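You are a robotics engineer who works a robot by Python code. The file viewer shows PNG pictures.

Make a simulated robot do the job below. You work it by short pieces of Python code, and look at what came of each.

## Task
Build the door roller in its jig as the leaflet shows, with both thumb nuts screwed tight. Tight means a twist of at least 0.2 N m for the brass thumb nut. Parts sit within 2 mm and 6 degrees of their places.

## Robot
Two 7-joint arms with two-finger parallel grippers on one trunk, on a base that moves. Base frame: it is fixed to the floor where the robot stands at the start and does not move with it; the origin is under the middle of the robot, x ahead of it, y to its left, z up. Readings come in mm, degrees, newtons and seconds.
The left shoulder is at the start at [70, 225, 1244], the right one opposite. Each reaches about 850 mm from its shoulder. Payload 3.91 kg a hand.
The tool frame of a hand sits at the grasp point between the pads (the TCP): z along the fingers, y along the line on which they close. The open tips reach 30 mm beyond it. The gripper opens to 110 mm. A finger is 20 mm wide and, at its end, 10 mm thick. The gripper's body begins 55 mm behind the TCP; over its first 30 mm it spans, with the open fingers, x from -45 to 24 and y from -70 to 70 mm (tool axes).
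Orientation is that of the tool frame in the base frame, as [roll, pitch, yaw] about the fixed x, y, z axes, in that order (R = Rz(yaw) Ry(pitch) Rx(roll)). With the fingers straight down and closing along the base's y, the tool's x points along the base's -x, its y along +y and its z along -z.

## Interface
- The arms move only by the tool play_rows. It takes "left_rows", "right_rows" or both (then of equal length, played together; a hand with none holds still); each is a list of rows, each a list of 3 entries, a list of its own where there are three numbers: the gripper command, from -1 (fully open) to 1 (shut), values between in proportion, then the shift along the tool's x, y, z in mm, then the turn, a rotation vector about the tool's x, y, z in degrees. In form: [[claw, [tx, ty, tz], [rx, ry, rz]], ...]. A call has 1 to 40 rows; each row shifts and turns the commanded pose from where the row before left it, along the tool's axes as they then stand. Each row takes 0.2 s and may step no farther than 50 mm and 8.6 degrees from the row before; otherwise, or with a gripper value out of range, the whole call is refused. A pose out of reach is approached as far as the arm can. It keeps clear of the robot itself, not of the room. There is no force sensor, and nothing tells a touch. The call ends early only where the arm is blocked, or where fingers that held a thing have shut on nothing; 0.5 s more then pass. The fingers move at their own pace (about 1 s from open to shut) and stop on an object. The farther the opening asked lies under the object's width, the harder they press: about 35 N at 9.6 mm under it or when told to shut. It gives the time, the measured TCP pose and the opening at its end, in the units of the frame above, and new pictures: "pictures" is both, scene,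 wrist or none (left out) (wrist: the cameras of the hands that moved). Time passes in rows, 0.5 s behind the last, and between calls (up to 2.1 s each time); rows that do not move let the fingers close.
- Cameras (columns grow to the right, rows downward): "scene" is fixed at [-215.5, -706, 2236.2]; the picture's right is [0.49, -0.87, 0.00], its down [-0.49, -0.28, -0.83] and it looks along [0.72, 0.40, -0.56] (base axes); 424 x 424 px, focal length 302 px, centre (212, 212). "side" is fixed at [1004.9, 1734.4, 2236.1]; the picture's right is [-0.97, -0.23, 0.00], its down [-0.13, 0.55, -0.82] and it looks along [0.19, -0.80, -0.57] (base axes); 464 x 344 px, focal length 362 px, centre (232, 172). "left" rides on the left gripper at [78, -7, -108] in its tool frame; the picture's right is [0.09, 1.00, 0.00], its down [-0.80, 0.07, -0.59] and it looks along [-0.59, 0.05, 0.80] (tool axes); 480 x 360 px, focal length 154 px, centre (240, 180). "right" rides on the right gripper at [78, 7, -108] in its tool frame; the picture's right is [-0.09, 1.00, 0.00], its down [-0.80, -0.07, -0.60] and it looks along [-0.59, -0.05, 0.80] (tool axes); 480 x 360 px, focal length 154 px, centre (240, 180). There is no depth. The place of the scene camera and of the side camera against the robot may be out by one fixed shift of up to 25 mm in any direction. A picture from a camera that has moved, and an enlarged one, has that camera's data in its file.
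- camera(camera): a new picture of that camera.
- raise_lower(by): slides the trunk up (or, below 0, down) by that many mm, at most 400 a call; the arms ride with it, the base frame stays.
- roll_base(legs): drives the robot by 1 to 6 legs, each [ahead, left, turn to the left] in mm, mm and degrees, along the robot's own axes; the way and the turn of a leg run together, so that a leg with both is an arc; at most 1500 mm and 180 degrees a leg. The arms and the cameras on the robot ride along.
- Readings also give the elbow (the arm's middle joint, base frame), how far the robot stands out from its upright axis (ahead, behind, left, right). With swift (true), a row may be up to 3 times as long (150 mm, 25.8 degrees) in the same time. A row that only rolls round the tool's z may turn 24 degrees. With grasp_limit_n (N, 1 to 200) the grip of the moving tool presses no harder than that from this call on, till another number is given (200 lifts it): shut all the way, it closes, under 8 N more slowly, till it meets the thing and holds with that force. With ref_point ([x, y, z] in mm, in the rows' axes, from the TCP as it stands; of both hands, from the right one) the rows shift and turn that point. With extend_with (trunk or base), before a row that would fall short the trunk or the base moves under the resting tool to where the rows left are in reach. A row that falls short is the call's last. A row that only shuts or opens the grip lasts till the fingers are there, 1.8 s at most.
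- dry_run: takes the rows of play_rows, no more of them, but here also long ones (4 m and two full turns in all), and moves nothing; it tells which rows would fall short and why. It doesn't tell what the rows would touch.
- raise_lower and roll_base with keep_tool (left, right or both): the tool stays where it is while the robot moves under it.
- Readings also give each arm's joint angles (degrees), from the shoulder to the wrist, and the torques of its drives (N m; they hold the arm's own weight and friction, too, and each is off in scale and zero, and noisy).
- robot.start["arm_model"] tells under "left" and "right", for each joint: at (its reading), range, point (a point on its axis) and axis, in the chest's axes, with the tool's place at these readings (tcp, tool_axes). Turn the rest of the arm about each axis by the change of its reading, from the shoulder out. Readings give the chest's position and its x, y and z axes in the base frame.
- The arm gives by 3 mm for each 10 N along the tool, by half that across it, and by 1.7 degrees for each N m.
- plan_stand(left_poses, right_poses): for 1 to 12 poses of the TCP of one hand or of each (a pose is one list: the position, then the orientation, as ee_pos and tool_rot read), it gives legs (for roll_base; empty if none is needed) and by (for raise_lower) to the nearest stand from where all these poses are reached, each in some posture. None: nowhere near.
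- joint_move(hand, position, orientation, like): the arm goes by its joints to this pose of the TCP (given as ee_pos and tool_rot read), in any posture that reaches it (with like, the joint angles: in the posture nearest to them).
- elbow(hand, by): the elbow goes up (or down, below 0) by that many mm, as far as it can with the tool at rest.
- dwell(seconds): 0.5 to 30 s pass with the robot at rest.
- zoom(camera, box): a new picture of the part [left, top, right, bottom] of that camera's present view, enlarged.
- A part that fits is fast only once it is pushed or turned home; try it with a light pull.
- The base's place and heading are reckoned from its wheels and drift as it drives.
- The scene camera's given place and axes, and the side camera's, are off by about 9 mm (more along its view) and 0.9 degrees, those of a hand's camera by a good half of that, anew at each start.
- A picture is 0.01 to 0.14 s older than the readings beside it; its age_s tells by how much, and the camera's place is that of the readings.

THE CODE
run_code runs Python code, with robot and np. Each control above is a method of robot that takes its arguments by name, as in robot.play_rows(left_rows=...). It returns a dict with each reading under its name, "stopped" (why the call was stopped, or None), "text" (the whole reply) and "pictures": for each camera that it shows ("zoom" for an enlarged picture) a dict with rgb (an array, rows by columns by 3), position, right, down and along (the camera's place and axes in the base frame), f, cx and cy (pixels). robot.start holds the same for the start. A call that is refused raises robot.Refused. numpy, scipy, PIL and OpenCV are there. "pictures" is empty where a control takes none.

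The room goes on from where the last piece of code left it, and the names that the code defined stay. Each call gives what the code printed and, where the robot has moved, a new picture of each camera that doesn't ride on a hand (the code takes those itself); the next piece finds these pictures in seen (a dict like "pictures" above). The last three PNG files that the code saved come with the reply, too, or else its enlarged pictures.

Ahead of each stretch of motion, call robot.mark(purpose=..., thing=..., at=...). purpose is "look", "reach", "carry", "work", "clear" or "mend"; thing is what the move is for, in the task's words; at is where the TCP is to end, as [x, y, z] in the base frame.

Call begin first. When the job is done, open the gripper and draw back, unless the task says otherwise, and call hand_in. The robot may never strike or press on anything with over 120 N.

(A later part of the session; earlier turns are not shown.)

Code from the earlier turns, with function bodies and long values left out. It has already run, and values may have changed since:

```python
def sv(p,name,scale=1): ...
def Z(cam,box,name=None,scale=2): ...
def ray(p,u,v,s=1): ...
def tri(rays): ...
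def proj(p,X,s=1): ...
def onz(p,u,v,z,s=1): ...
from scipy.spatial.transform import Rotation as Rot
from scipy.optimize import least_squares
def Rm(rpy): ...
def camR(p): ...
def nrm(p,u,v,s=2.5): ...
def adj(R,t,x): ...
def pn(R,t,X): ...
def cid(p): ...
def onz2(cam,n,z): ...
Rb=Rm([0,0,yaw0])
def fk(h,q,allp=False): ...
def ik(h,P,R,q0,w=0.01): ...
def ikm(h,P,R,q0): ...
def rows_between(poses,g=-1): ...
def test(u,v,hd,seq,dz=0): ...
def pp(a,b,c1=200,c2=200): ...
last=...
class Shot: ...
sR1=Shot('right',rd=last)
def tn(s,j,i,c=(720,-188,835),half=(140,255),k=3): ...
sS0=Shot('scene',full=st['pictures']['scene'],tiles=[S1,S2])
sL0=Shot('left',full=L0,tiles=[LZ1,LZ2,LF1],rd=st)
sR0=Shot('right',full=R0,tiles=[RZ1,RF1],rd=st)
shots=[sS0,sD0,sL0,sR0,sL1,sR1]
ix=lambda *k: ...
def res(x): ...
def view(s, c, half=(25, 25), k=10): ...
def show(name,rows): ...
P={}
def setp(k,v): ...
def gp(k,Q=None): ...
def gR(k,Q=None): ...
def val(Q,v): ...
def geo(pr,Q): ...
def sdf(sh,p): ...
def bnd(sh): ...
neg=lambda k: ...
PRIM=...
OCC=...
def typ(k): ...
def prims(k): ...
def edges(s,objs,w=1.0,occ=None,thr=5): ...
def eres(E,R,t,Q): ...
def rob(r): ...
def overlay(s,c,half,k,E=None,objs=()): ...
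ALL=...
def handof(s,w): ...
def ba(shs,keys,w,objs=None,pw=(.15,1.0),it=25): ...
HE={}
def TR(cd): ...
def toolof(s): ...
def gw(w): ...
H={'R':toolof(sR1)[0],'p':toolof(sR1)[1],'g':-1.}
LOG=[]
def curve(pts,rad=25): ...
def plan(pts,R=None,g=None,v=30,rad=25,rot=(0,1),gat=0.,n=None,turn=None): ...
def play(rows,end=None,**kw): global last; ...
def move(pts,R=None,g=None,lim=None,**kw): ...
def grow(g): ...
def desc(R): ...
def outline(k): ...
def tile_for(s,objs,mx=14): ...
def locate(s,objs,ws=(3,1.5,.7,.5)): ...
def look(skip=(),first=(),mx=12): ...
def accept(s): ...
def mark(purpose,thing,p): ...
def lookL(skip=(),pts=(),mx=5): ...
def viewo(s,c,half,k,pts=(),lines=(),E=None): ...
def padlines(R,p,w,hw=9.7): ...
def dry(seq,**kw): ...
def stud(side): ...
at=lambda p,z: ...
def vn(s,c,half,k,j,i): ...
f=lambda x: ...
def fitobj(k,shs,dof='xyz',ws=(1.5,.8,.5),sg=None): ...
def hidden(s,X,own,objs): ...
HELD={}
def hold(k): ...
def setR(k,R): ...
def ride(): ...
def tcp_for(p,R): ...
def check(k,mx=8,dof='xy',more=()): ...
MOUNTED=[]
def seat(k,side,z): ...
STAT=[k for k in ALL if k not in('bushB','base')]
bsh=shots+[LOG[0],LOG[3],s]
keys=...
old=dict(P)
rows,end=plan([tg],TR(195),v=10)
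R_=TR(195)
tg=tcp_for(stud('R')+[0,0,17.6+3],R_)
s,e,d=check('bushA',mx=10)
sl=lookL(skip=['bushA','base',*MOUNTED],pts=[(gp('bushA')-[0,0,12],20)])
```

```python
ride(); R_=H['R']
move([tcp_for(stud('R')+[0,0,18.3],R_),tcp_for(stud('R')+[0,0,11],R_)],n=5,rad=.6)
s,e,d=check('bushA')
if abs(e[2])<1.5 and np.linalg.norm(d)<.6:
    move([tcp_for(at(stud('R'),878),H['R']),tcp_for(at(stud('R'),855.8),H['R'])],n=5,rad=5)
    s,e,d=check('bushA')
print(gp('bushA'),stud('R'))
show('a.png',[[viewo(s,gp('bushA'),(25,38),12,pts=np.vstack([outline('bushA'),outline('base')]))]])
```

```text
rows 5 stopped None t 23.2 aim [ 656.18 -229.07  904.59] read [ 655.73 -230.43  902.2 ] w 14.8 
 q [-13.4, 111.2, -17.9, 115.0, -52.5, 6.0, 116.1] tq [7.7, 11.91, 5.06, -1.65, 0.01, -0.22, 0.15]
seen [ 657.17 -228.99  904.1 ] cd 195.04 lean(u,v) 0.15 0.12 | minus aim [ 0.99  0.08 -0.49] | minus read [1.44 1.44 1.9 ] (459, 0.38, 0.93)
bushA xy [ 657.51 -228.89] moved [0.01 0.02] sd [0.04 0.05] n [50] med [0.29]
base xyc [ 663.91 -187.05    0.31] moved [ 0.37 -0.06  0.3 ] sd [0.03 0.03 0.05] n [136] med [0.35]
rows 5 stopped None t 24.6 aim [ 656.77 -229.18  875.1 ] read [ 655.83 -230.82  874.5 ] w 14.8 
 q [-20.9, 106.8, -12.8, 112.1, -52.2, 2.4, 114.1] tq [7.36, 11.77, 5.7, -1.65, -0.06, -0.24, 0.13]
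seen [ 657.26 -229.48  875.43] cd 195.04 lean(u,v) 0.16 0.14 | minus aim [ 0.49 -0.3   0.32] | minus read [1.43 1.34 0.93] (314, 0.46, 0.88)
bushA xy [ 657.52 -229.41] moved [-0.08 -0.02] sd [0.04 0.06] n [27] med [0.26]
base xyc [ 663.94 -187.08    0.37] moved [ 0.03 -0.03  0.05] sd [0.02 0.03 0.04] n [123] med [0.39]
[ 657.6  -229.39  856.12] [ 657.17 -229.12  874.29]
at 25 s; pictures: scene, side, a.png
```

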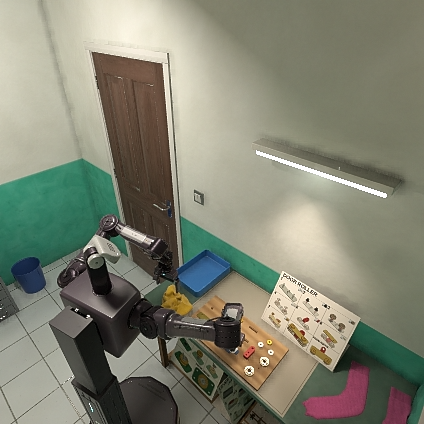

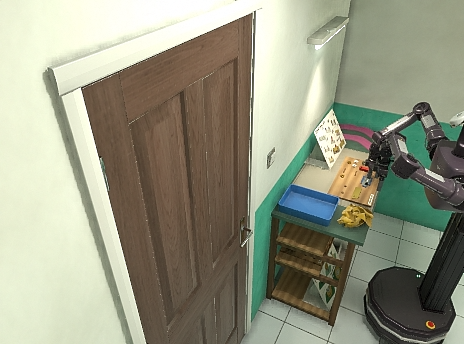

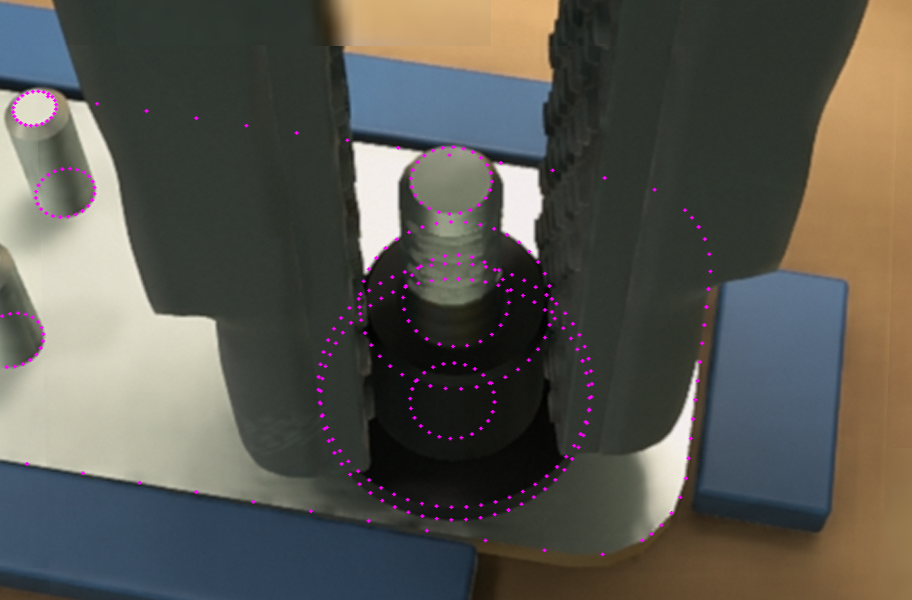

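```python
def T4(R,p): T=np.eye(4); T[:3,:3]=R; T[:3,3]=p; return T
cum=np.eye(4); LOG[0].cum=cum.copy()
for a,b in zip(LOG[:-1],LOG[1:]):
    cum=cum@np.linalg.inv(T4(*toolof(a)))@T4(*b.aim); b.cum=cum.copy()
CUM={'T':cum}
def cmdfit(show_=False,tau=8):
    L=[x for i,x in enumerate(LOG) if hasattr(x,'cum') and not getattr(x,'contact',False) and (i==len(LOG)-1 or LOG[i+1].rd is not x.rd)]
    T0=T4(*toolof(L[-1]))@np.linalg.inv(L[-1].cum)
    def errs(x):
        T=T0@T4(Rot.from_rotvec(np.radians(x[:3])).as_matrix(),x[3:]); o=[]
        for s_ in L:
            Cc=T@s_.cum; R,p=toolof(s_); o.append(np.r_[p-Cc[:3,3],np.degrees(Rot.from_matrix(R@Cc[:3,:3].T).as_rotvec())])
        return np.array(o),T
    w=np.exp(-np.arange(len(L))[::-1]/tau/2)[:,None]
    q=least_squares(lambda x:(errs(x)[0]/[.5,.5,.5,.15,.15,.1]*w).ravel(),np.zeros(6)); e,T=errs(q.x)
    if show_:
        for s_,a in zip(L,e): print(toolof(s_)[1],a)
    return T@CUM['T'],e
Tc,e=cmdfit(True); print(Tc[:3,3],desc(Tc[:3,:3]))
```

```text
[650.25 -64.81 896.56] [ 0.47 -0.3  -0.09 -0.13 -0.03  0.06]
[648.43 -65.02 872.04] [-0.37 -0.16 -0.05  0.03  0.15 -0.04]
[ 656.6  -145.88  915.55] [ 0.6  -0.39  0.1   0.03 -0.08 -0.05]
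[ 655.8  -145.33  911.4 ] [ 0.63 -0.   -0.11  0.03 -0.07 -0.1 ]
[ 654.59 -145.4   903.81] [-0.54  0.21  0.8   0.02 -0.19 -0.08]
[ 655.7  -144.85  874.05] [-0.11  0.85  0.06  0.06 -0.13 -0.06]
[778.2  -98.35 890.19] [ 0.    0.08  0.57  0.04  0.06 -0.03]
[777.99 -97.92 872.17] [-0.08 -0.17  0.25 -0.16  0.2   0.01]
[ 655.21 -228.9   913.06] [-0.92 -0.01 -0.1  -0.07  0.05  0.06]
[ 657.17 -228.99  904.1 ] [ 0.06  0.06 -0.59 -0.03  0.05  0.05]
[ 657.26 -229.48  875.43] [ 0.53 -0.25 -0.27 -0.02  0.04  0.05]
[ 656.73 -229.23  875.7 ] cd 194.99 lean(u,v) 0.20 0.16
at 25 s; pictures: none, as the robot has not moved
```

```python
SEEN={}
def play(rows,end=None,**kw):
    global last
    r=robot.play_rows(right_rows=rows,**kw); last=r; T=np.eye(4)
    for g,t_,rv in rows: T=T@T4(Rot.from_rotvec(np.radians(rv)).as_matrix(),t_)
    CUM['T']=CUM['T']@T; T=T4(H['R'],H['p'])@T; H['p'],H['R']=T[:3,3],T[:3,:3]; H['g']=rows[-1][0]; SEEN.update(R=H['R'],p=H['p'])
    print('rows',len(rows),'stopped',r['stopped'],'t',r['clock'],'aim',H['p'],'read',Rb.T@np.array(r['right_ee_pos']),'w',r['right_width'],'\n q',r['right_joint angles'],'tq',r['right_joint torques'])
    if r['stopped']: raise RuntimeError(r['text'])
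    return r
def accept(s,contact=False):
    SEEN['R'],SEEN['p']=toolof(s); s.cum=CUM['T'].copy(); s.contact=contact
    Tc,_=cmdfit(); H['R'],H['p']=Tc[:3,:3],Tc[:3,3]
def hold(k):
    HELD.clear(); HELD.update(k=k,o=SEEN['R'].T@(gp(k)-SEEN['p']),R=SEEN['R'].T@gR(k)); print('in tool',HELD['o'])
def ride():
    k=HELD['k']; setp(k,SEEN['p']+SEEN['R']@HELD['o']); setR(k,SEEN['R']@HELD['R'])
def err(): return (SEEN['p']+SEEN['R']@HELD['o'])-(H['p']+H['R']@HELD['o'])
def check(k,mx=9,dof='xy',contact=False,base=True):
    ride(); s=look(skip=[k,'base',*MOUNTED],first=[k,'base'],mx=mx); e=toolof(s)[1]-H['p']; accept(s,contact); ride(); p0=gp(k); s.Eh=fitobj(k,[s],dof)[0]; d=gp(k)-p0; ride()
    if base: fitobj('base',[s],'xyc',ws=(.8,.5),sg=dict(x=.5,y=.5,c=.5))
    return s,e,d
accept(s); seat('bushA','R',855.7)
mark('clear','black bush',at(H['p'],915)); play([grow(gw(30))])
tg=at(gp('wh2'),866.2); R_=TR(195)
mark('reach','wheel',tg)
rows,end=plan([at(H['p'],932),at(tg,932),at(tg,886)],R_,gw(58),v=35,rad=24,gat=.2)
d=robot.dry_run(right_rows=rows)['text']; print(d)
if d.startswith('every'):
    play(rows); s=look(skip=['base',*MOUNTED],first=['wh2','base','bushA','bushB']); accept(s)
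    sl=lookL(skip=['base',*MOUNTED],pts=[(stud('L')-[0,0,20],15),(stud('R')-[0,0,15],15)]); fitobj('base',[s,sl],'xyc'); fitobj('bushB',[s,sl]); fitobj('bushA',[s,sl]); print(stud('L'),stud('R'))
    show('a.png',[[viewo(s,gp('wh2')-[0,0,5],(30,56),10,pts=outline('wh2'))],[viewo(sl,gp('base')+[0,0,15],(55,56),10,pts=np.vstack([outline(k) for k in('bushA','bushB','base')]))]])
```

```text
rows 1 stopped None t 25.8 aim [ 656.73 -229.23  875.7 ] read [ 656.   -230.67  874.7 ] w 29.9 
 q [-20.9, 106.8, -12.7, 112.1, -52.3, 2.5, 114.1] tq [7.16, 11.53, 5.27, -0.94, -0.05, -0.13, 0.18]
every row is in reach
rows 10 stopped None t 28.7 aim [ 627.61 -360.99  886.  ] read [ 626.89 -360.64  885.3 ] w 57.8 
 q [-0.1, 115.6, -47.8, 103.7, -38.5, 15.2, 99.5] tq [4.39, 14.74, 4.32, -3.21, -0.17, -0.21, 0.14]
seen [ 628.93 -360.14  886.39] cd 194.88 lean(u,v) -0.52 0.10 | minus aim [1.32 0.85 0.39] | minus read [2.04 0.5  1.09] (88, 0.64, 0.83)
left cam [ 510.81  118.53 1196.21] (560, 0.2, 0.99)
base xyc [ 663.91 -187.02    0.37] moved [-0.02  0.06  0.01] sd [0.03 0.03 0.05] n [20, 195] med [1.81, 0.37]
bushB xyz [ 656.45 -145.14  855.68] moved [-0.09 -0.14  0.05] sd [0.38 0.69 0.93] n [0, 64] med [None, 0.21]
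bushA xyz [ 657.72 -229.47  855.76] moved [ 0.55 -0.34  0.06] sd [0.05 0.05 0.05] n [25, 66] med [0.93, 0.59]
[ 656.61 -145.07  874.29] [ 657.15 -229.06  874.29]
at 29 s; pictures: scene, side, a.png
```

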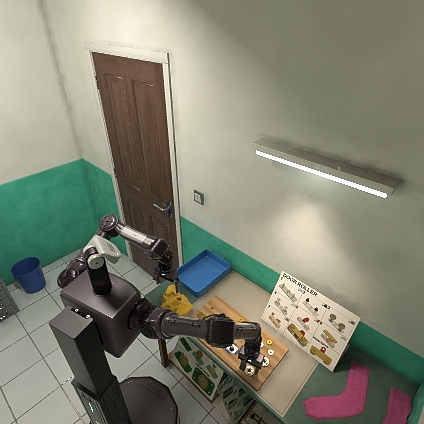

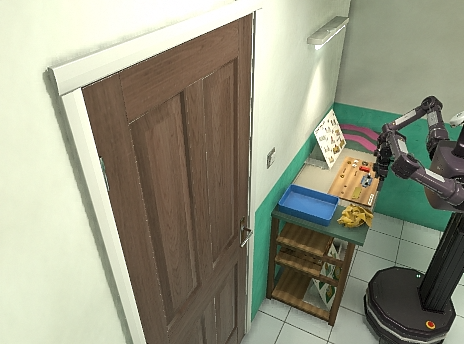

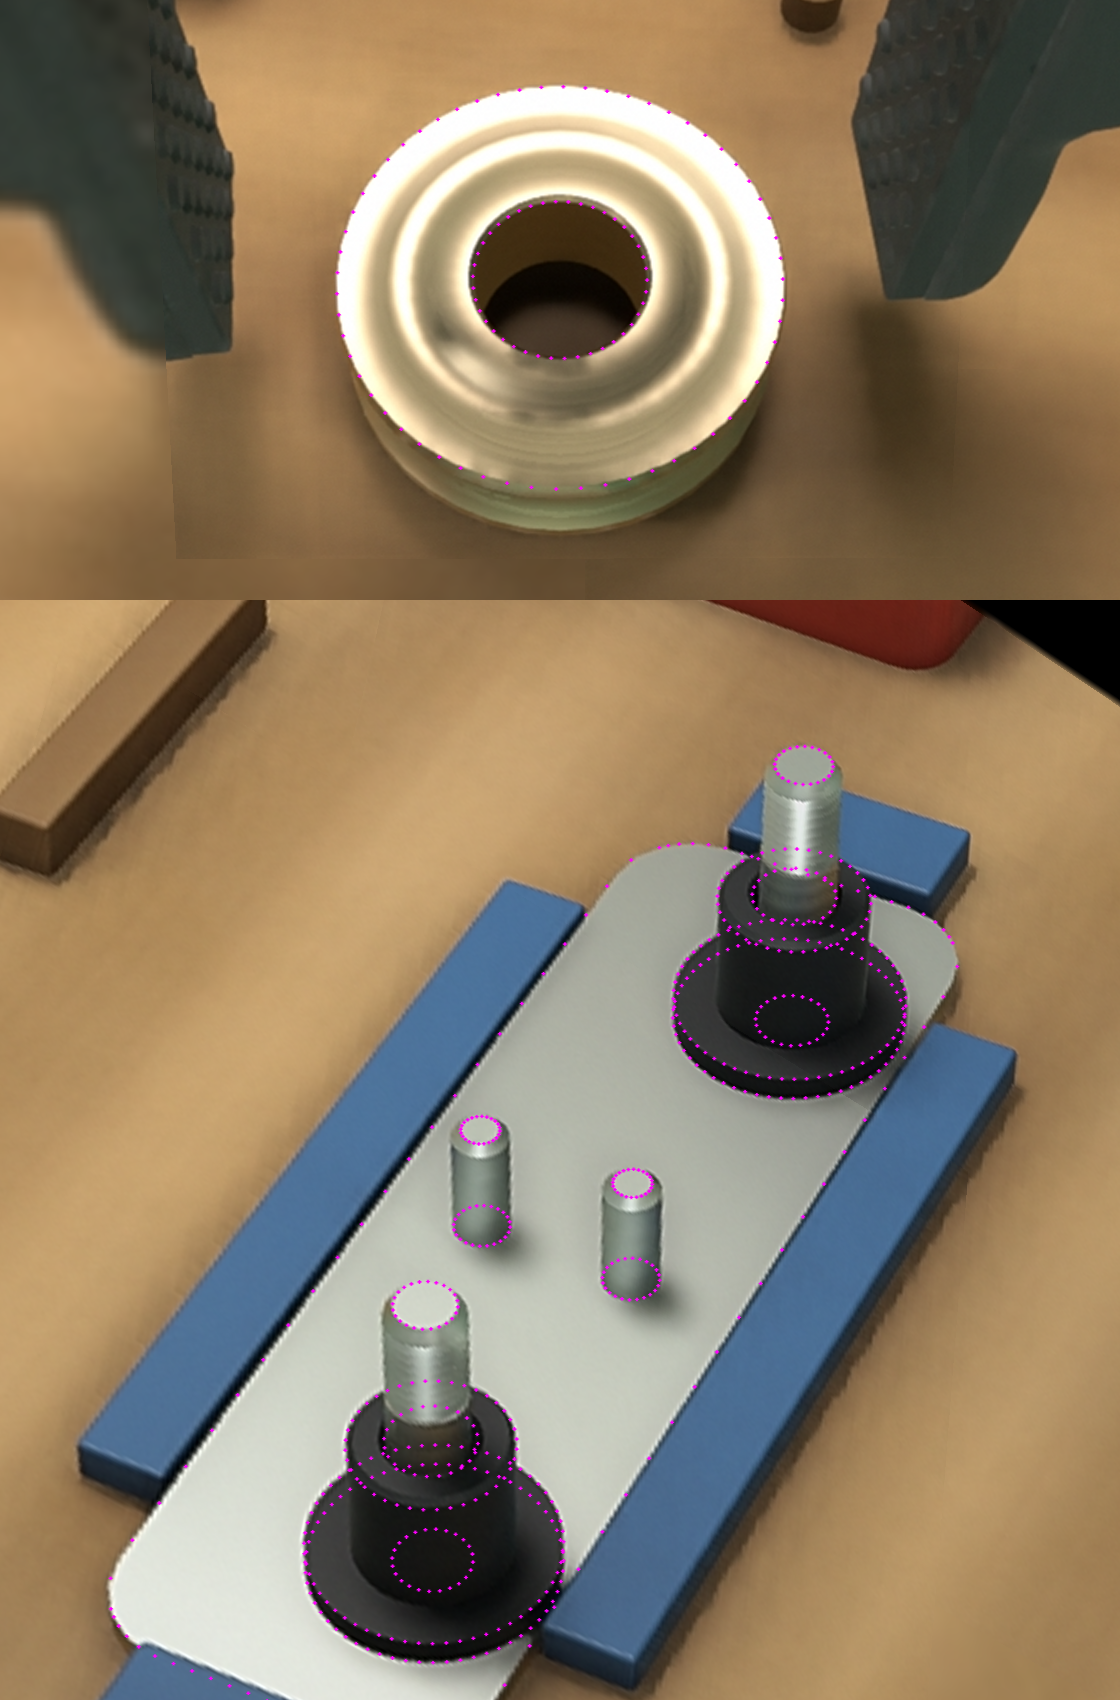

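```python
def locate(s,objs,ws=(3,1.5,.7,.5)):
    R0_,t0_=s.R.copy(),s.t.copy(); x=np.zeros(6)
    if s.cam=='right': R0_,t0_=s.aim[0]@HE['right'][0],s.aim[1]+s.aim[0]@HE['right'][1]; s.R,s.t=R0_,t0_
    for w in ws:
        if s.cam=='right': s.hands=[toolof(s)+(s.w,)]
        s.E=edges(s,objs,w,occ=ALL)
        f=lambda x:np.r_[rob(eres(s.E,*adj(R0_,t0_,x),P)/max(1,w*2))*.5,x[:3]/.15,x[3:]/1.]
        q=least_squares(f,x); x=q.x; s.R,s.t=adj(R0_,t0_,x)
    r=eres(s.E,s.R,s.t,P); s.q=(len(r),round(float(np.median(np.abs(r))),2),round(float((np.abs(r)<1.5).mean()),2)); s.P=dict(P)
PRIM['board']=[((0,0,0),('r','bd_hx','bd_hy',0),'all')]
PRIM['wh']=[((0,0,0),('c','wh_h'),'all'),((0,0,'wh_z'),('c','wh_r'),'far'),((0,0,'wh_bz'),('c','wh_r'),'near'),((0,0,'wh_hz'),('c','wh_h2'),'far')]
P.update(wh_z=-.3,wh_r=21.75,wh_bz=-13.3,wh_hz=-13.5,wh_h2=8.4)
def sdf0(sh,p,_s=sdf):
    if sh[0]=='o': r=np.linalg.norm(p,axis=-1); return np.maximum(r-sh[1],sh[2]-r)
    return _s(sh,p)
sdf=sdf0
OCC['wh']=[((0,0),('o',21.8,8.5),-13.7)]
for k in('bushA','bushB'): P[k+'.z']=855.7; fitobj(k,[sl],'xy')
fitobj('base',[sl],'xyc')
STAT=[k for k in ALL if k not in('bushB','bushA','base')]
locate(s,ALL); print(toolof(s)[1],desc(toolof(s)[0]),s.q)
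bsh=shots+[LOG[3],LOG[-4],s]
for x in bsh[1:]: x.objs=STAT
sS0.objs=[k for k in sS0.objs if k!='bushA']; s.objs=ALL
keys=[k+'.'+d for k in('wh1','wh2') for d in 'xyz']+['wh_h','wh_r','wh_z','wh_bz','wh_hz','wh_h2','bd_hx','board.x']
for w in(1,.6): q=ba(bsh,keys,w,it=6,pw=(.05,.3))
print({k:round(P[k],2) for k in keys}); accept(s); print(SEEN['p'],desc(SEEN['R']),H['p'],desc(H['R']))
show('a.png',[[viewo(x,gp(k)-[0,0,5],(26,26),10,pts=outline(k),E=[e for e in x.E if e[0][0]==k]) for x,k in row] for row in(((s,'wh2'),(LOG[-4],'wh2'),(LOG[-4],'wh1')),((sR1,'wh2'),(sL0,'wh2'),(sR0,'wh1')))])
```

```text
bushA xy [ 657.67 -229.49] moved [-0.05 -0.02] sd [0.05 0.06] n [67] med [0.26]
bushB xy [ 656.44 -145.12] moved [-0.01  0.02] sd [0.06 0.06] n [64] med [0.23]
base xyc [ 663.9  -187.      0.36] moved [-0.02  0.01 -0.02] sd [0.03 0.04 0.05] n [195] med [0.39]
[ 628.14 -360.13  886.21] cd 194.86 lean(u,v) 0.14 0.05 (192, 0.8, 0.68)
{'wh1.x': 712.54, 'wh1.y': -386.73, 'wh1.z': 848.94, 'wh2.x': 627.62, 'wh2.y': -361.0, 'wh2.z': 848.93, 'wh_h': 8.49, 'wh_r': 21.59, 'wh_z': 0.56, 'wh_bz': -13.41, 'wh_hz': -13.02, 'wh_h2': 8.49, 'bd_hx': 134.51, 'board.x': 723.32}
[ 628.52 -360.06  886.2 ] cd 194.99 lean(u,v) 0.11 0.02 [ 627.77 -360.85  886.03] cd 195.01 lean(u,v) 0.02 -0.00
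at 29 s; pictures: a.png
```

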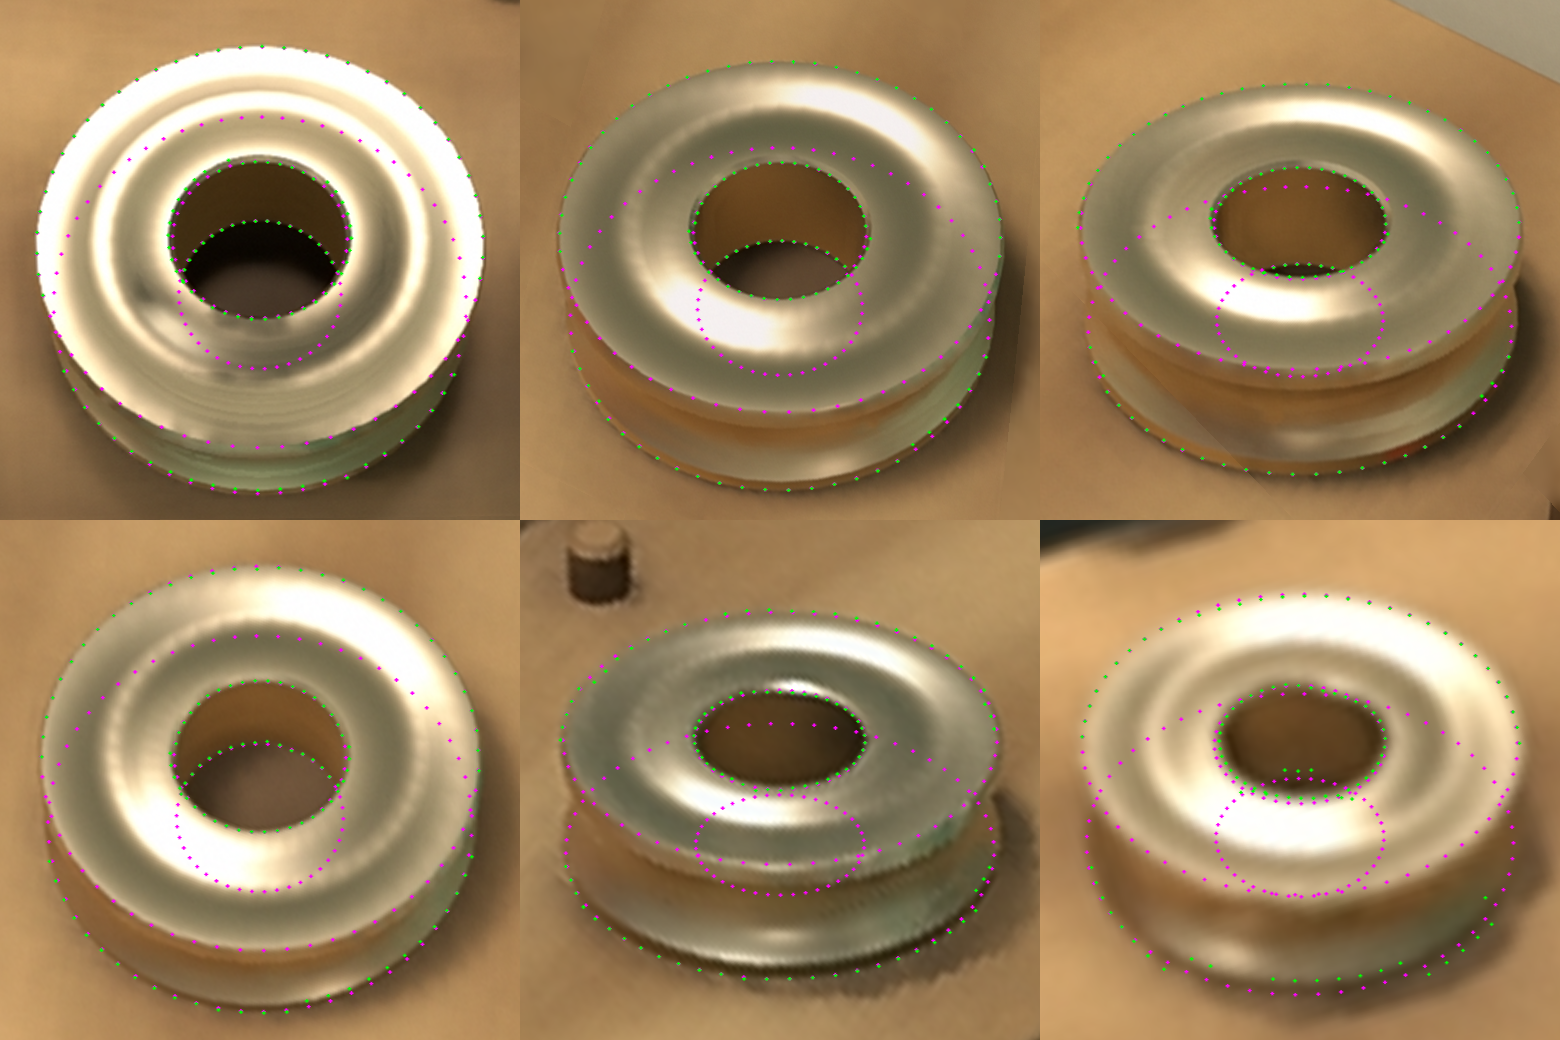

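```python
tg=at(gp('wh2'),866.0)-[.2,.2,0]
rows,end=plan([tg],TR(195),v=10); play(rows+[grow(1)])
s=look(skip=['wh2'],first=['wh2']); accept(s,True); fitobj('wh2',[s],'xy'); hold('wh2')
assert 40<last['right_width']<45
R_=TR(195); tg=tcp_for(gp('bushB')+[0,0,14+3],R_)
mark('carry','wheel onto the left bush',tcp_for(at(gp('bushB'),855.1),R_))
move([at(H['p'],930),at(tg,935),tg],R_,v=34,rad=24)
s,e,d=check('wh2',mx=10)
sl=lookL(skip=['wh2','base',*MOUNTED],pts=[(gp('wh2')-[0,0,7],25)])
print('wheel-bush',gp('wh2')-gp('bushB')); fitobj('wh2',[s,sl],'xyzab',ws=(.8,.5)); print('wheel-bush',gp('wh2')-gp('bushB'))
show('a.png',[[viewo(x,gp('wh2')-[0,0,10],(28,40),12,pts=np.vstack([outline('wh2'),outline('base')]))] for x in(s,sl)])
```

```text
rows 5 stopped None t 30.6 aim [ 627.42 -361.2   866.  ] read [ 626.34 -362.53  865.1 ] w 42.4 
 q [-1.6, 112.3, -47.4, 101.8, -38.1, 13.0, 98.5] tq [4.85, 15.08, 4.06, -2.03, -0.22, -0.1, 0.19]
seen [ 627.69 -361.34  866.15] cd 195.09 lean(u,v) -0.00 -0.02 | minus aim [ 0.27 -0.13  0.15] | minus read [1.35 1.2  1.05] (17, 0.19, 0.88)
wh2 xy [ 627.97 -361.34] moved [ 0.36 -0.33] sd [0.03 0.03] n [113] med [0.8]
in tool [-0.28 -0.07 17.22]
rows 14 stopped None t 33.7 aim [ 656.16 -145.12  889.92] read [ 654.7  -146.88  889.7 ] w 42.7 
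 q [-40.4, 116.0, 9.2, 119.3, -51.0, 1.6, 131.3] tq [10.06, 7.59, 5.01, -0.78, -0.02, -0.21, 0.12]
seen [ 655.75 -145.33  889.59] cd 195.10 lean(u,v) -0.00 0.04 | minus aim [-0.4  -0.2  -0.33] | minus read [ 1.05  1.55 -0.11] (437, 0.41, 0.91)
wh2 xy [ 656.01 -145.33] moved [-0.02 -0.02] sd [0.03 0.03] n [104] med [0.79]
base xyc [ 663.93 -187.07    0.32] moved [ 0.03 -0.06 -0.03] sd [0.02 0.03 0.04] n [144] med [0.46]
left cam [ 510.84  118.54 1196.13] (354, 0.22, 0.93)
wheel-bush [-0.41 -0.19 16.67]
wh2 xyzab [ 655.78 -145.28  872.58   -0.41   -0.36] moved [-0.25  0.03  0.21 -0.48 -0.37] sd [0.07 0.05 0.11 0.33 0.25] n [103, 18] med [0.61, 0.8]
wheel-bush [-0.66 -0.16 16.88]
at 34 s; pictures: scene, side, a.png
```

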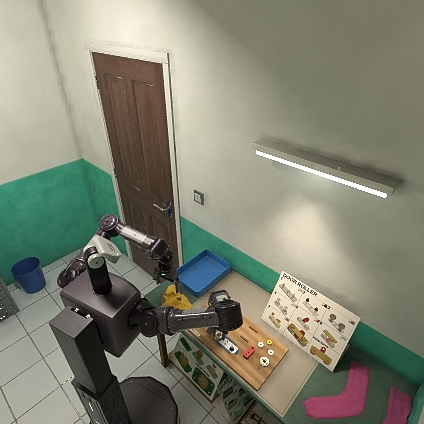

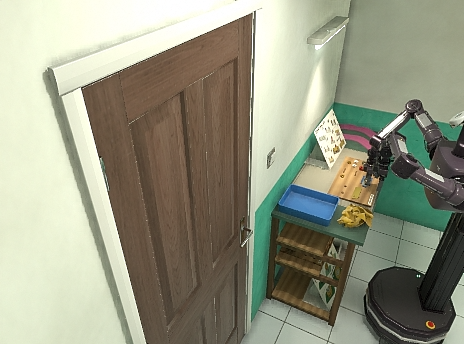

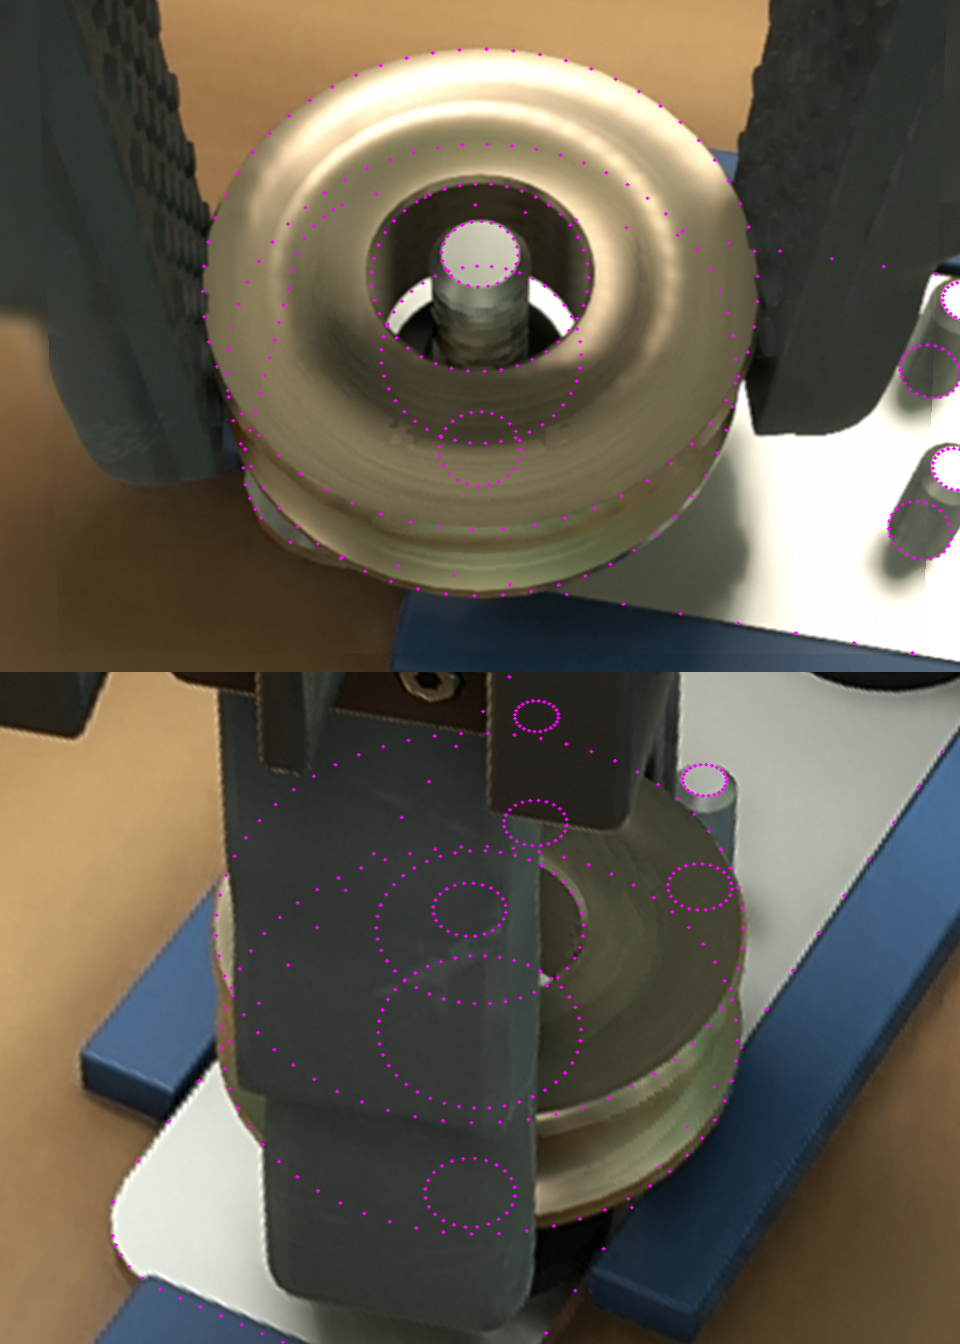

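```python
ride(); R_=H['R']; cor=np.array([.3,.07,0]); c=gp('bushB')+cor
move([tcp_for(c+[0,0,14.7],R_),tcp_for(c+[0,0,9],R_)],n=4,rad=.6)
s,e,d=check('wh2',contact=True)
if abs(e[2])<1.3 and np.linalg.norm(d)<.6:
    move([tcp_for(at(stud('L'),855.2),H['R'])],n=4)
    s,e,d=check('wh2',contact=True)
print(gp('wh2'),stud('L'))
show('a.png',[[viewo(s,gp('wh2'),(28,45),11,pts=np.vstack([outline('wh2'),outline('base')]))]])
```

```text
rows 4 stopped None t 34.7 aim [ 656.46 -145.05  881.92] read [ 656.23 -147.21  882.  ] w 42.7 
 q [-42.4, 116.4, 9.8, 118.5, -49.8, 1.2, 131.1] tq [10.09, 8.1, 5.38, -1.02, -0.01, -0.14, 0.16]
seen [ 656.57 -145.68  882.6 ] cd 195.12 lean(u,v) -0.03 0.08 | minus aim [ 0.11 -0.63  0.68] | minus read [0.34 1.53 0.6 ] (392, 0.46, 0.9)
wh2 xy [ 656.84 -145.7 ] moved [-0.01 -0.04] sd [0.04 0.04] n [89] med [0.82]
base xyc [ 663.92 -187.05    0.33] moved [-0.01  0.02  0.01] sd [0.02 0.03 0.04] n [131] med [0.39]
rows 4 stopped None t 35.9 aim [ 656.36 -145.1   872.42] read [ 654.67 -145.55  872.5 ] w 42.7 
 q [-45.4, 117.1, 10.8, 117.6, -48.2, 0.5, 131.3] tq [10.42, 7.22, 4.94, -0.86, -0.05, -0.21, 0.1]
seen [ 656.8  -144.92  872.72] cd 195.09 lean(u,v) -0.03 0.05 | minus aim [0.44 0.18 0.3 ] | minus read [2.13 0.63 0.22] (360, 0.43, 0.92)
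wh2 xy [ 657.07 -144.95] moved [-0.   -0.06] sd [0.04 0.04] n [88] med [1.56]
base xyc [ 663.92 -187.06    0.34] moved [-0.   -0.01  0.  ] sd [0.02 0.03 0.04] n [128] med [0.48]
[ 657.07 -144.9   855.5 ] [ 656.64 -145.11  874.29]
at 36 s; pictures: scene, side, a.png
```

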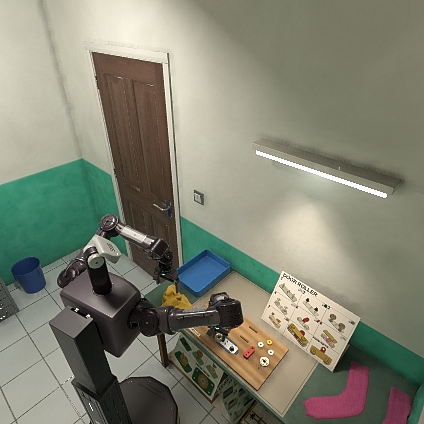

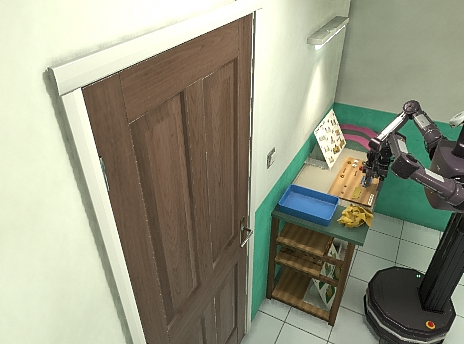

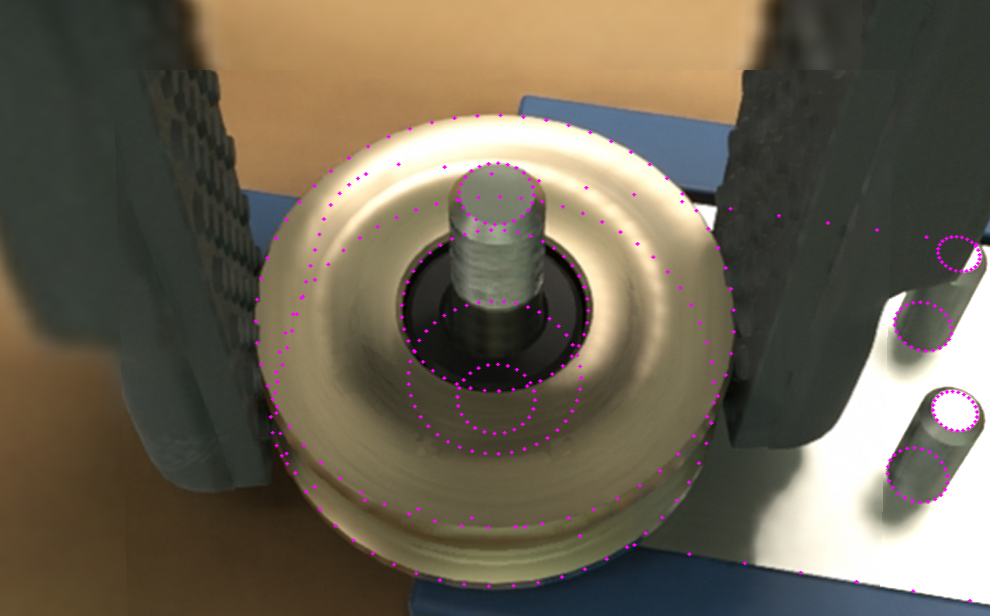

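```python
seat('wh2','L',854.9)
mark('clear','wheel',at(H['p'],915)); play([grow(gw(49))])
tg=at(gp('wh1'),866.0); R_=TR(195)
mark('reach','second wheel',tg)
rows,end=plan([at(H['p'],936),at(tg,930),at(tg,884)],R_,gw(58),v=36,rad=24,gat=.15)
d=robot.dry_run(right_rows=rows)['text']; print(d); assert d.startswith('every')
play(rows); s=look(skip=['base',*MOUNTED],first=['wh1']); accept(s)
sl=lookL(skip=['base',*MOUNTED],pts=[(stud('L')-[0,0,20],22),(stud('R')-[0,0,15],15)]); fitobj('base',[sl],'xyc'); fitobj('wh2',[sl],'xy'); fitobj('bushA',[sl],'xy'); print(stud('L'),stud('R'))
assert np.linalg.norm(SEEN['p']-H['p'])<2
rows,end=plan([tg-.3*(SEEN['p']-H['p'])],TR(195),v=10); play(rows+[grow(1)])
s=look(skip=['wh1','base',*MOUNTED],first=['wh1']); accept(s,True); fitobj('wh1',[s],'xy'); hold('wh1')
assert 40<last['right_width']<45
tg=tcp_for(gp('bushA')+[0,0,14+3],R_)
mark('carry','second wheel onto the right bush',tcp_for(at(gp('bushA'),855.1),R_))
move([at(H['p'],930),at(tg,935),tg],R_,v=34,rad=24)
s,e,d=check('wh1',mx=10)
sl=lookL(skip=['wh1','base',*MOUNTED],pts=[(gp('wh1')-[0,0,7],25)])
print('wheel-bush',gp('wh1')-gp('bushA')); fitobj('wh1',[s,sl],'xyzab',ws=(.8,.5)); print('wheel-bush',gp('wh1')-gp('bushA'))
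show('a.png',[[viewo(x,gp('wh1')-[0,0,10],(28,40),10,pts=np.vstack([outline('wh1'),outline('base')]))] for x in(s,sl)])
```

```text
rows 1 stopped None t 36.9 aim [ 656.36 -145.1   872.42] read [ 654.79 -146.03  872.5 ] w 49.0 
 q [-45.4, 117.0, 10.7, 117.5, -48.2, 0.7, 131.1] tq [9.49, 7.15, 4.8, -0.85, -0.05, -0.14, 0.18]
every row is in reach
rows 15 stopped None t 40.9 aim [ 712.54 -386.73  884.  ] read [ 711.22 -388.51  883.7 ] w 58.4 
 q [-28.0, 106.2, -11.3, 81.4, -51.6, 19.7, 90.8] tq [8.2, 14.33, 4.82, -3.18, -0.08, -0.21, 0.14]
seen [ 712.74 -386.18  884.15] cd 195.10 lean(u,v) -0.01 0.12 | minus aim [0.2  0.55 0.15] | minus read [1.52 2.33 0.45] (281, 0.6, 0.81)
left cam [ 510.92  118.54 1196.06] (591, 0.22, 0.95)
base xyc [ 663.88 -187.01    0.33] moved [-0.04  0.06 -0.  ] sd [0.03 0.04 0.06] n [179] med [0.36]
wh2 xy [ 656.79 -145.01] moved [0.15 0.09] sd [0.06 0.06] n [87] med [0.88]
bushA xy [ 657.45 -229.45] moved [-0.22  0.04] sd [0.05 0.06] n [68] med [0.3]
[ 656.6  -145.05  874.29] [ 657.09 -229.05  874.29]
rows 4 stopped None t 42.8 aim [ 712.51 -386.87  865.95] read [ 711.02 -386.5   866.5 ] w 43.7 
 q [-35.2, 105.6, -6.3, 80.2, -49.4, 19.1, 91.4] tq [8.14, 13.64, 5.0, -3.45, -0.03, -0.17, 0.16]
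seen [ 712.63 -385.79  866.38] cd 195.08 lean(u,v) -0.07 -0.03 | minus aim [0.12 1.08 0.43] | minus read [ 1.61  0.71 -0.12] (140, 0.27, 0.88)
wh1 xy [ 712.19 -385.89] moved [-0.35  0.84] sd [0.03 0.03] n [119] med [0.6]
in tool [ 0.42  0.02 17.44]
rows 12 stopped None t 46.4 aim [ 657.86 -229.35  890.14] read [ 656.7  -230.18  889.4 ] w 43.5 
 q [-12.5, 104.4, -16.2, 113.1, -58.1, 2.1, 113.0] tq [7.4, 12.36, 6.07, -1.08, -0.07, -0.23, 0.16]
seen [ 656.49 -229.13  890.7 ] cd 195.11 lean(u,v) -0.16 0.01 | minus aim [-1.37  0.22  0.56] | minus read [-0.2   1.05  1.3 ] (201, 0.36, 0.99)
wh1 xy [ 656.08 -229.28] moved [ 0.05 -0.06] sd [0.03 0.03] n [110] med [0.83]
base xyc [ 663.89 -187.04    0.36] moved [ 0.01 -0.03  0.03] sd [0.03 0.04 0.05] n [68] med [0.38]
left cam [ 510.83  118.42 1196.13] (417, 0.21, 0.95)
wheel-bush [-1.41  0.23 17.56]
wh1 xyzab [ 656.04 -229.3   873.25    0.25   -0.18] moved [ 0.01 -0.08 -0.01  0.2  -0.27] sd [0.05 0.04 0.08 0.3  0.26] n [110, 31] med [0.79, 0.9]
wheel-bush [-1.41  0.15 17.55]
at 46 s; pictures: scene, side, a.png
```

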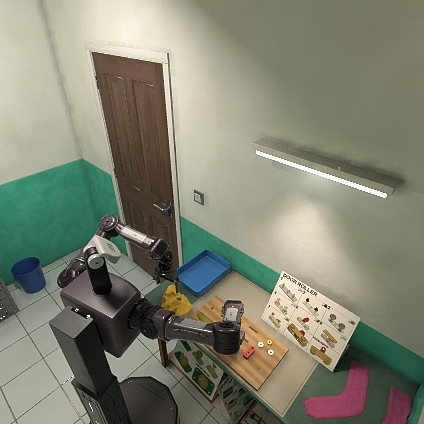

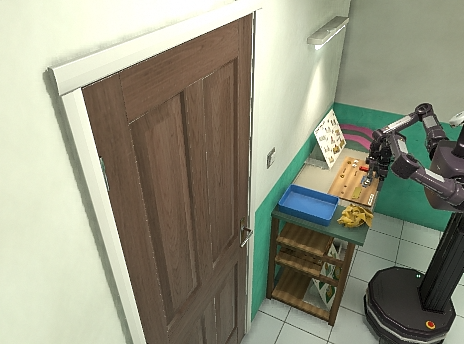

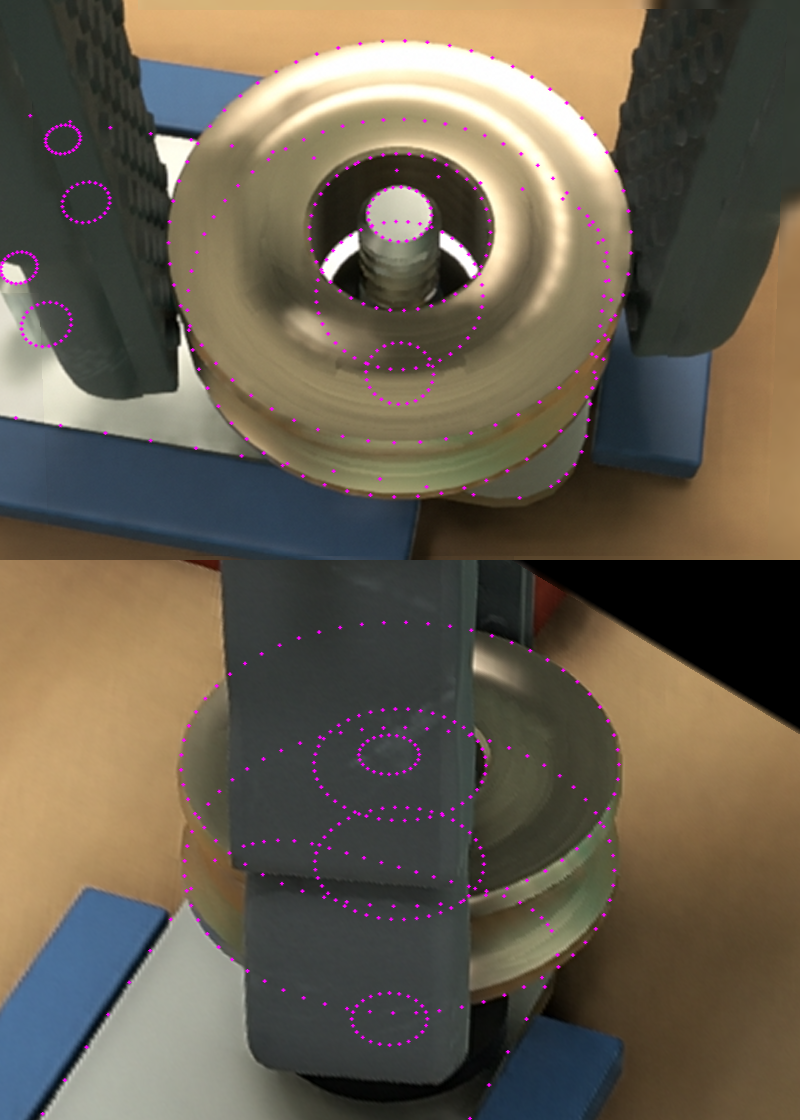

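```python
ride(); R_=H['R']; c=gp('bushA')-np.r_[.4*err()[:2],0]
move([tcp_for(c+[0,0,14.5],R_)],n=2)
s,e,d=check('wh1'); off=gp('wh1')-gp('bushA'); print('off',off)
if np.linalg.norm(off[:2])<.75:
    move([H['p']+[-.5*off[0],-.5*off[1],-5]],n=3)
    s,e,d=check('wh1',contact=True)
    if abs(e[2])<1.3 and np.linalg.norm(d)<.6:
        move([tcp_for(at(stud('R'),855.1),H['R'])],n=4)
        s,e,d=check('wh1',contact=True)
print(gp('wh1'),stud('R'))
show('a.png',[[viewo(s,gp('wh1'),(28,45),11,pts=np.vstack([outline('wh1'),outline('base')]))]])
```

```text
rows 2 stopped None t 47.2 aim [ 658.36 -229.43  887.64] read [ 655.95 -230.48  887.1 ] w 43.5 
 q [-13.4, 103.7, -15.4, 112.5, -58.2, 1.7, 112.6] tq [7.56, 12.72, 5.95, -0.98, 0.02, -0.21, 0.14]
seen [ 657.19 -229.82  887.43] cd 195.08 lean(u,v) -0.18 0.01 | minus aim [-1.17 -0.39 -0.21] | minus read [1.24 0.66 0.33] (179, 0.37, 0.98)
wh1 xy [ 656.77 -229.97] moved [ 0.05 -0.06] sd [0.03 0.03] n [110] med [0.84]
base xyc [ 663.89 -187.04    0.35] moved [-0.    0.   -0.01] sd [0.03 0.04 0.05] n [69] med [0.43]
off [-0.73 -0.47 14.29]
[ 656.72 -229.91  869.99] [ 657.11 -229.08  874.29]
at 47 s; pictures: scene, side, a.png
```

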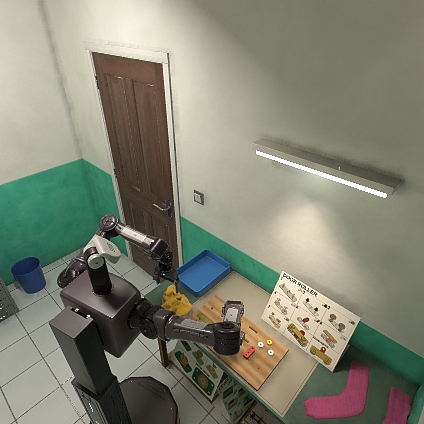

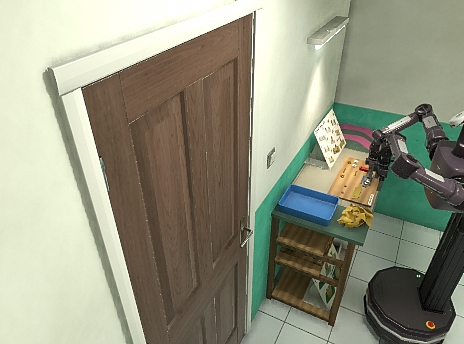

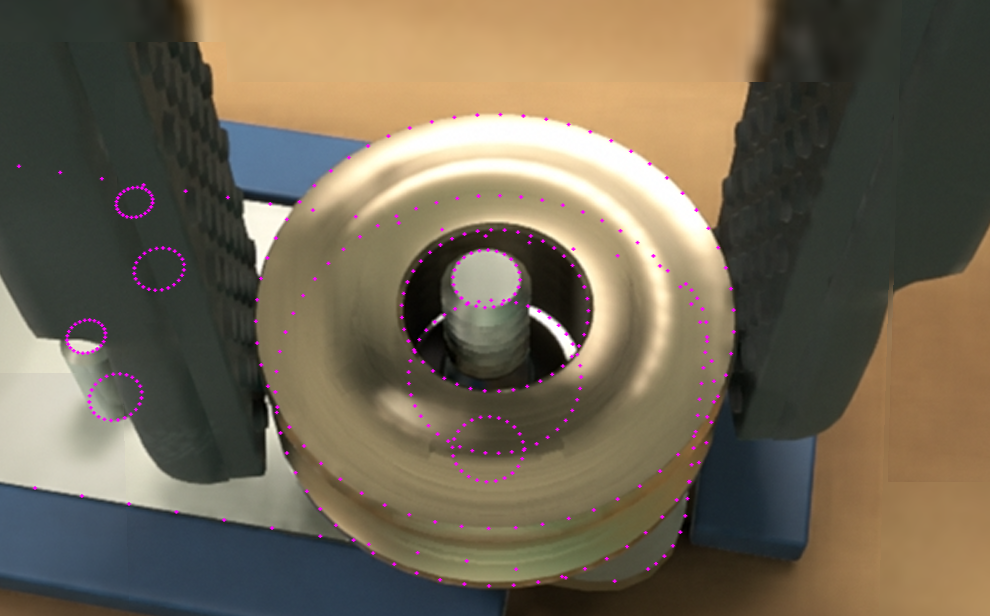

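```python
move([H['p']+[.3,.45,-.4],H['p']+[.1,.45,-5]],n=4,rad=.3)
s,e,d=check('wh1',contact=True); print(gp('wh1')-stud('R'))
if abs(e[2])<1.3 and np.linalg.norm(d)<.6:
    move([tcp_for(at(stud('R'),855.1),H['R'])+[.3,0,0]],n=4)
    s,e,d=check('wh1',contact=True)
print(gp('wh1'),stud('R'))
show('a.png',[[viewo(s,gp('wh1'),(28,45),11,pts=np.vstack([outline('wh1'),outline('base')]))]])
```

```text
rows 4 stopped None t 48.4 aim [ 658.3  -229.04  882.62] read [ 657.11 -229.77  881.7 ] w 43.5 
 q [-15.0, 102.5, -13.7, 111.9, -58.7, 0.9, 112.2] tq [7.47, 12.48, 6.07, -0.59, -0.08, -0.2, 0.21]
seen [ 657.84 -229.11  882.76] cd 195.08 lean(u,v) -0.18 -0.00 | minus aim [-0.45 -0.07  0.14] | minus read [0.74 0.66 1.06] (168, 0.33, 0.97)
wh1 xy [ 657.43 -229.27] moved [ 0.06 -0.07] sd [0.04 0.04] n [92] med [0.98]
base xyc [ 663.9  -187.04    0.36] moved [ 0.01 -0.01  0.01] sd [0.03 0.04 0.05] n [66] med [0.36]
[ 0.25 -0.12 -8.97]
rows 4 stopped None t 49.7 aim [ 657.86 -228.99  872.54] read [ 656.79 -228.92  872.1 ] w 43.5 
 q [-18.4, 100.3, -10.4, 110.8, -59.4, -0.8, 111.1] tq [7.3, 12.11, 6.13, -0.83, -0.14, -0.21, 0.14]
seen [ 658.23 -228.48  873.02] cd 195.11 lean(u,v) -0.14 0.01 | minus aim [0.38 0.52 0.48] | minus read [1.44 0.45 0.92] (149, 0.3, 0.96)
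wh1 xy [ 657.78 -228.65] moved [-0.   -0.09] sd [0.04 0.03] n [92] med [1.1]
base xyc [ 663.88 -187.03    0.32] moved [-0.02  0.01 -0.04] sd [0.04 0.05 0.07] n [44] med [0.34]
[ 657.78 -228.56  855.58] [ 657.08 -229.07  874.29]
at 50 s; pictures: scene, side, a.png
```

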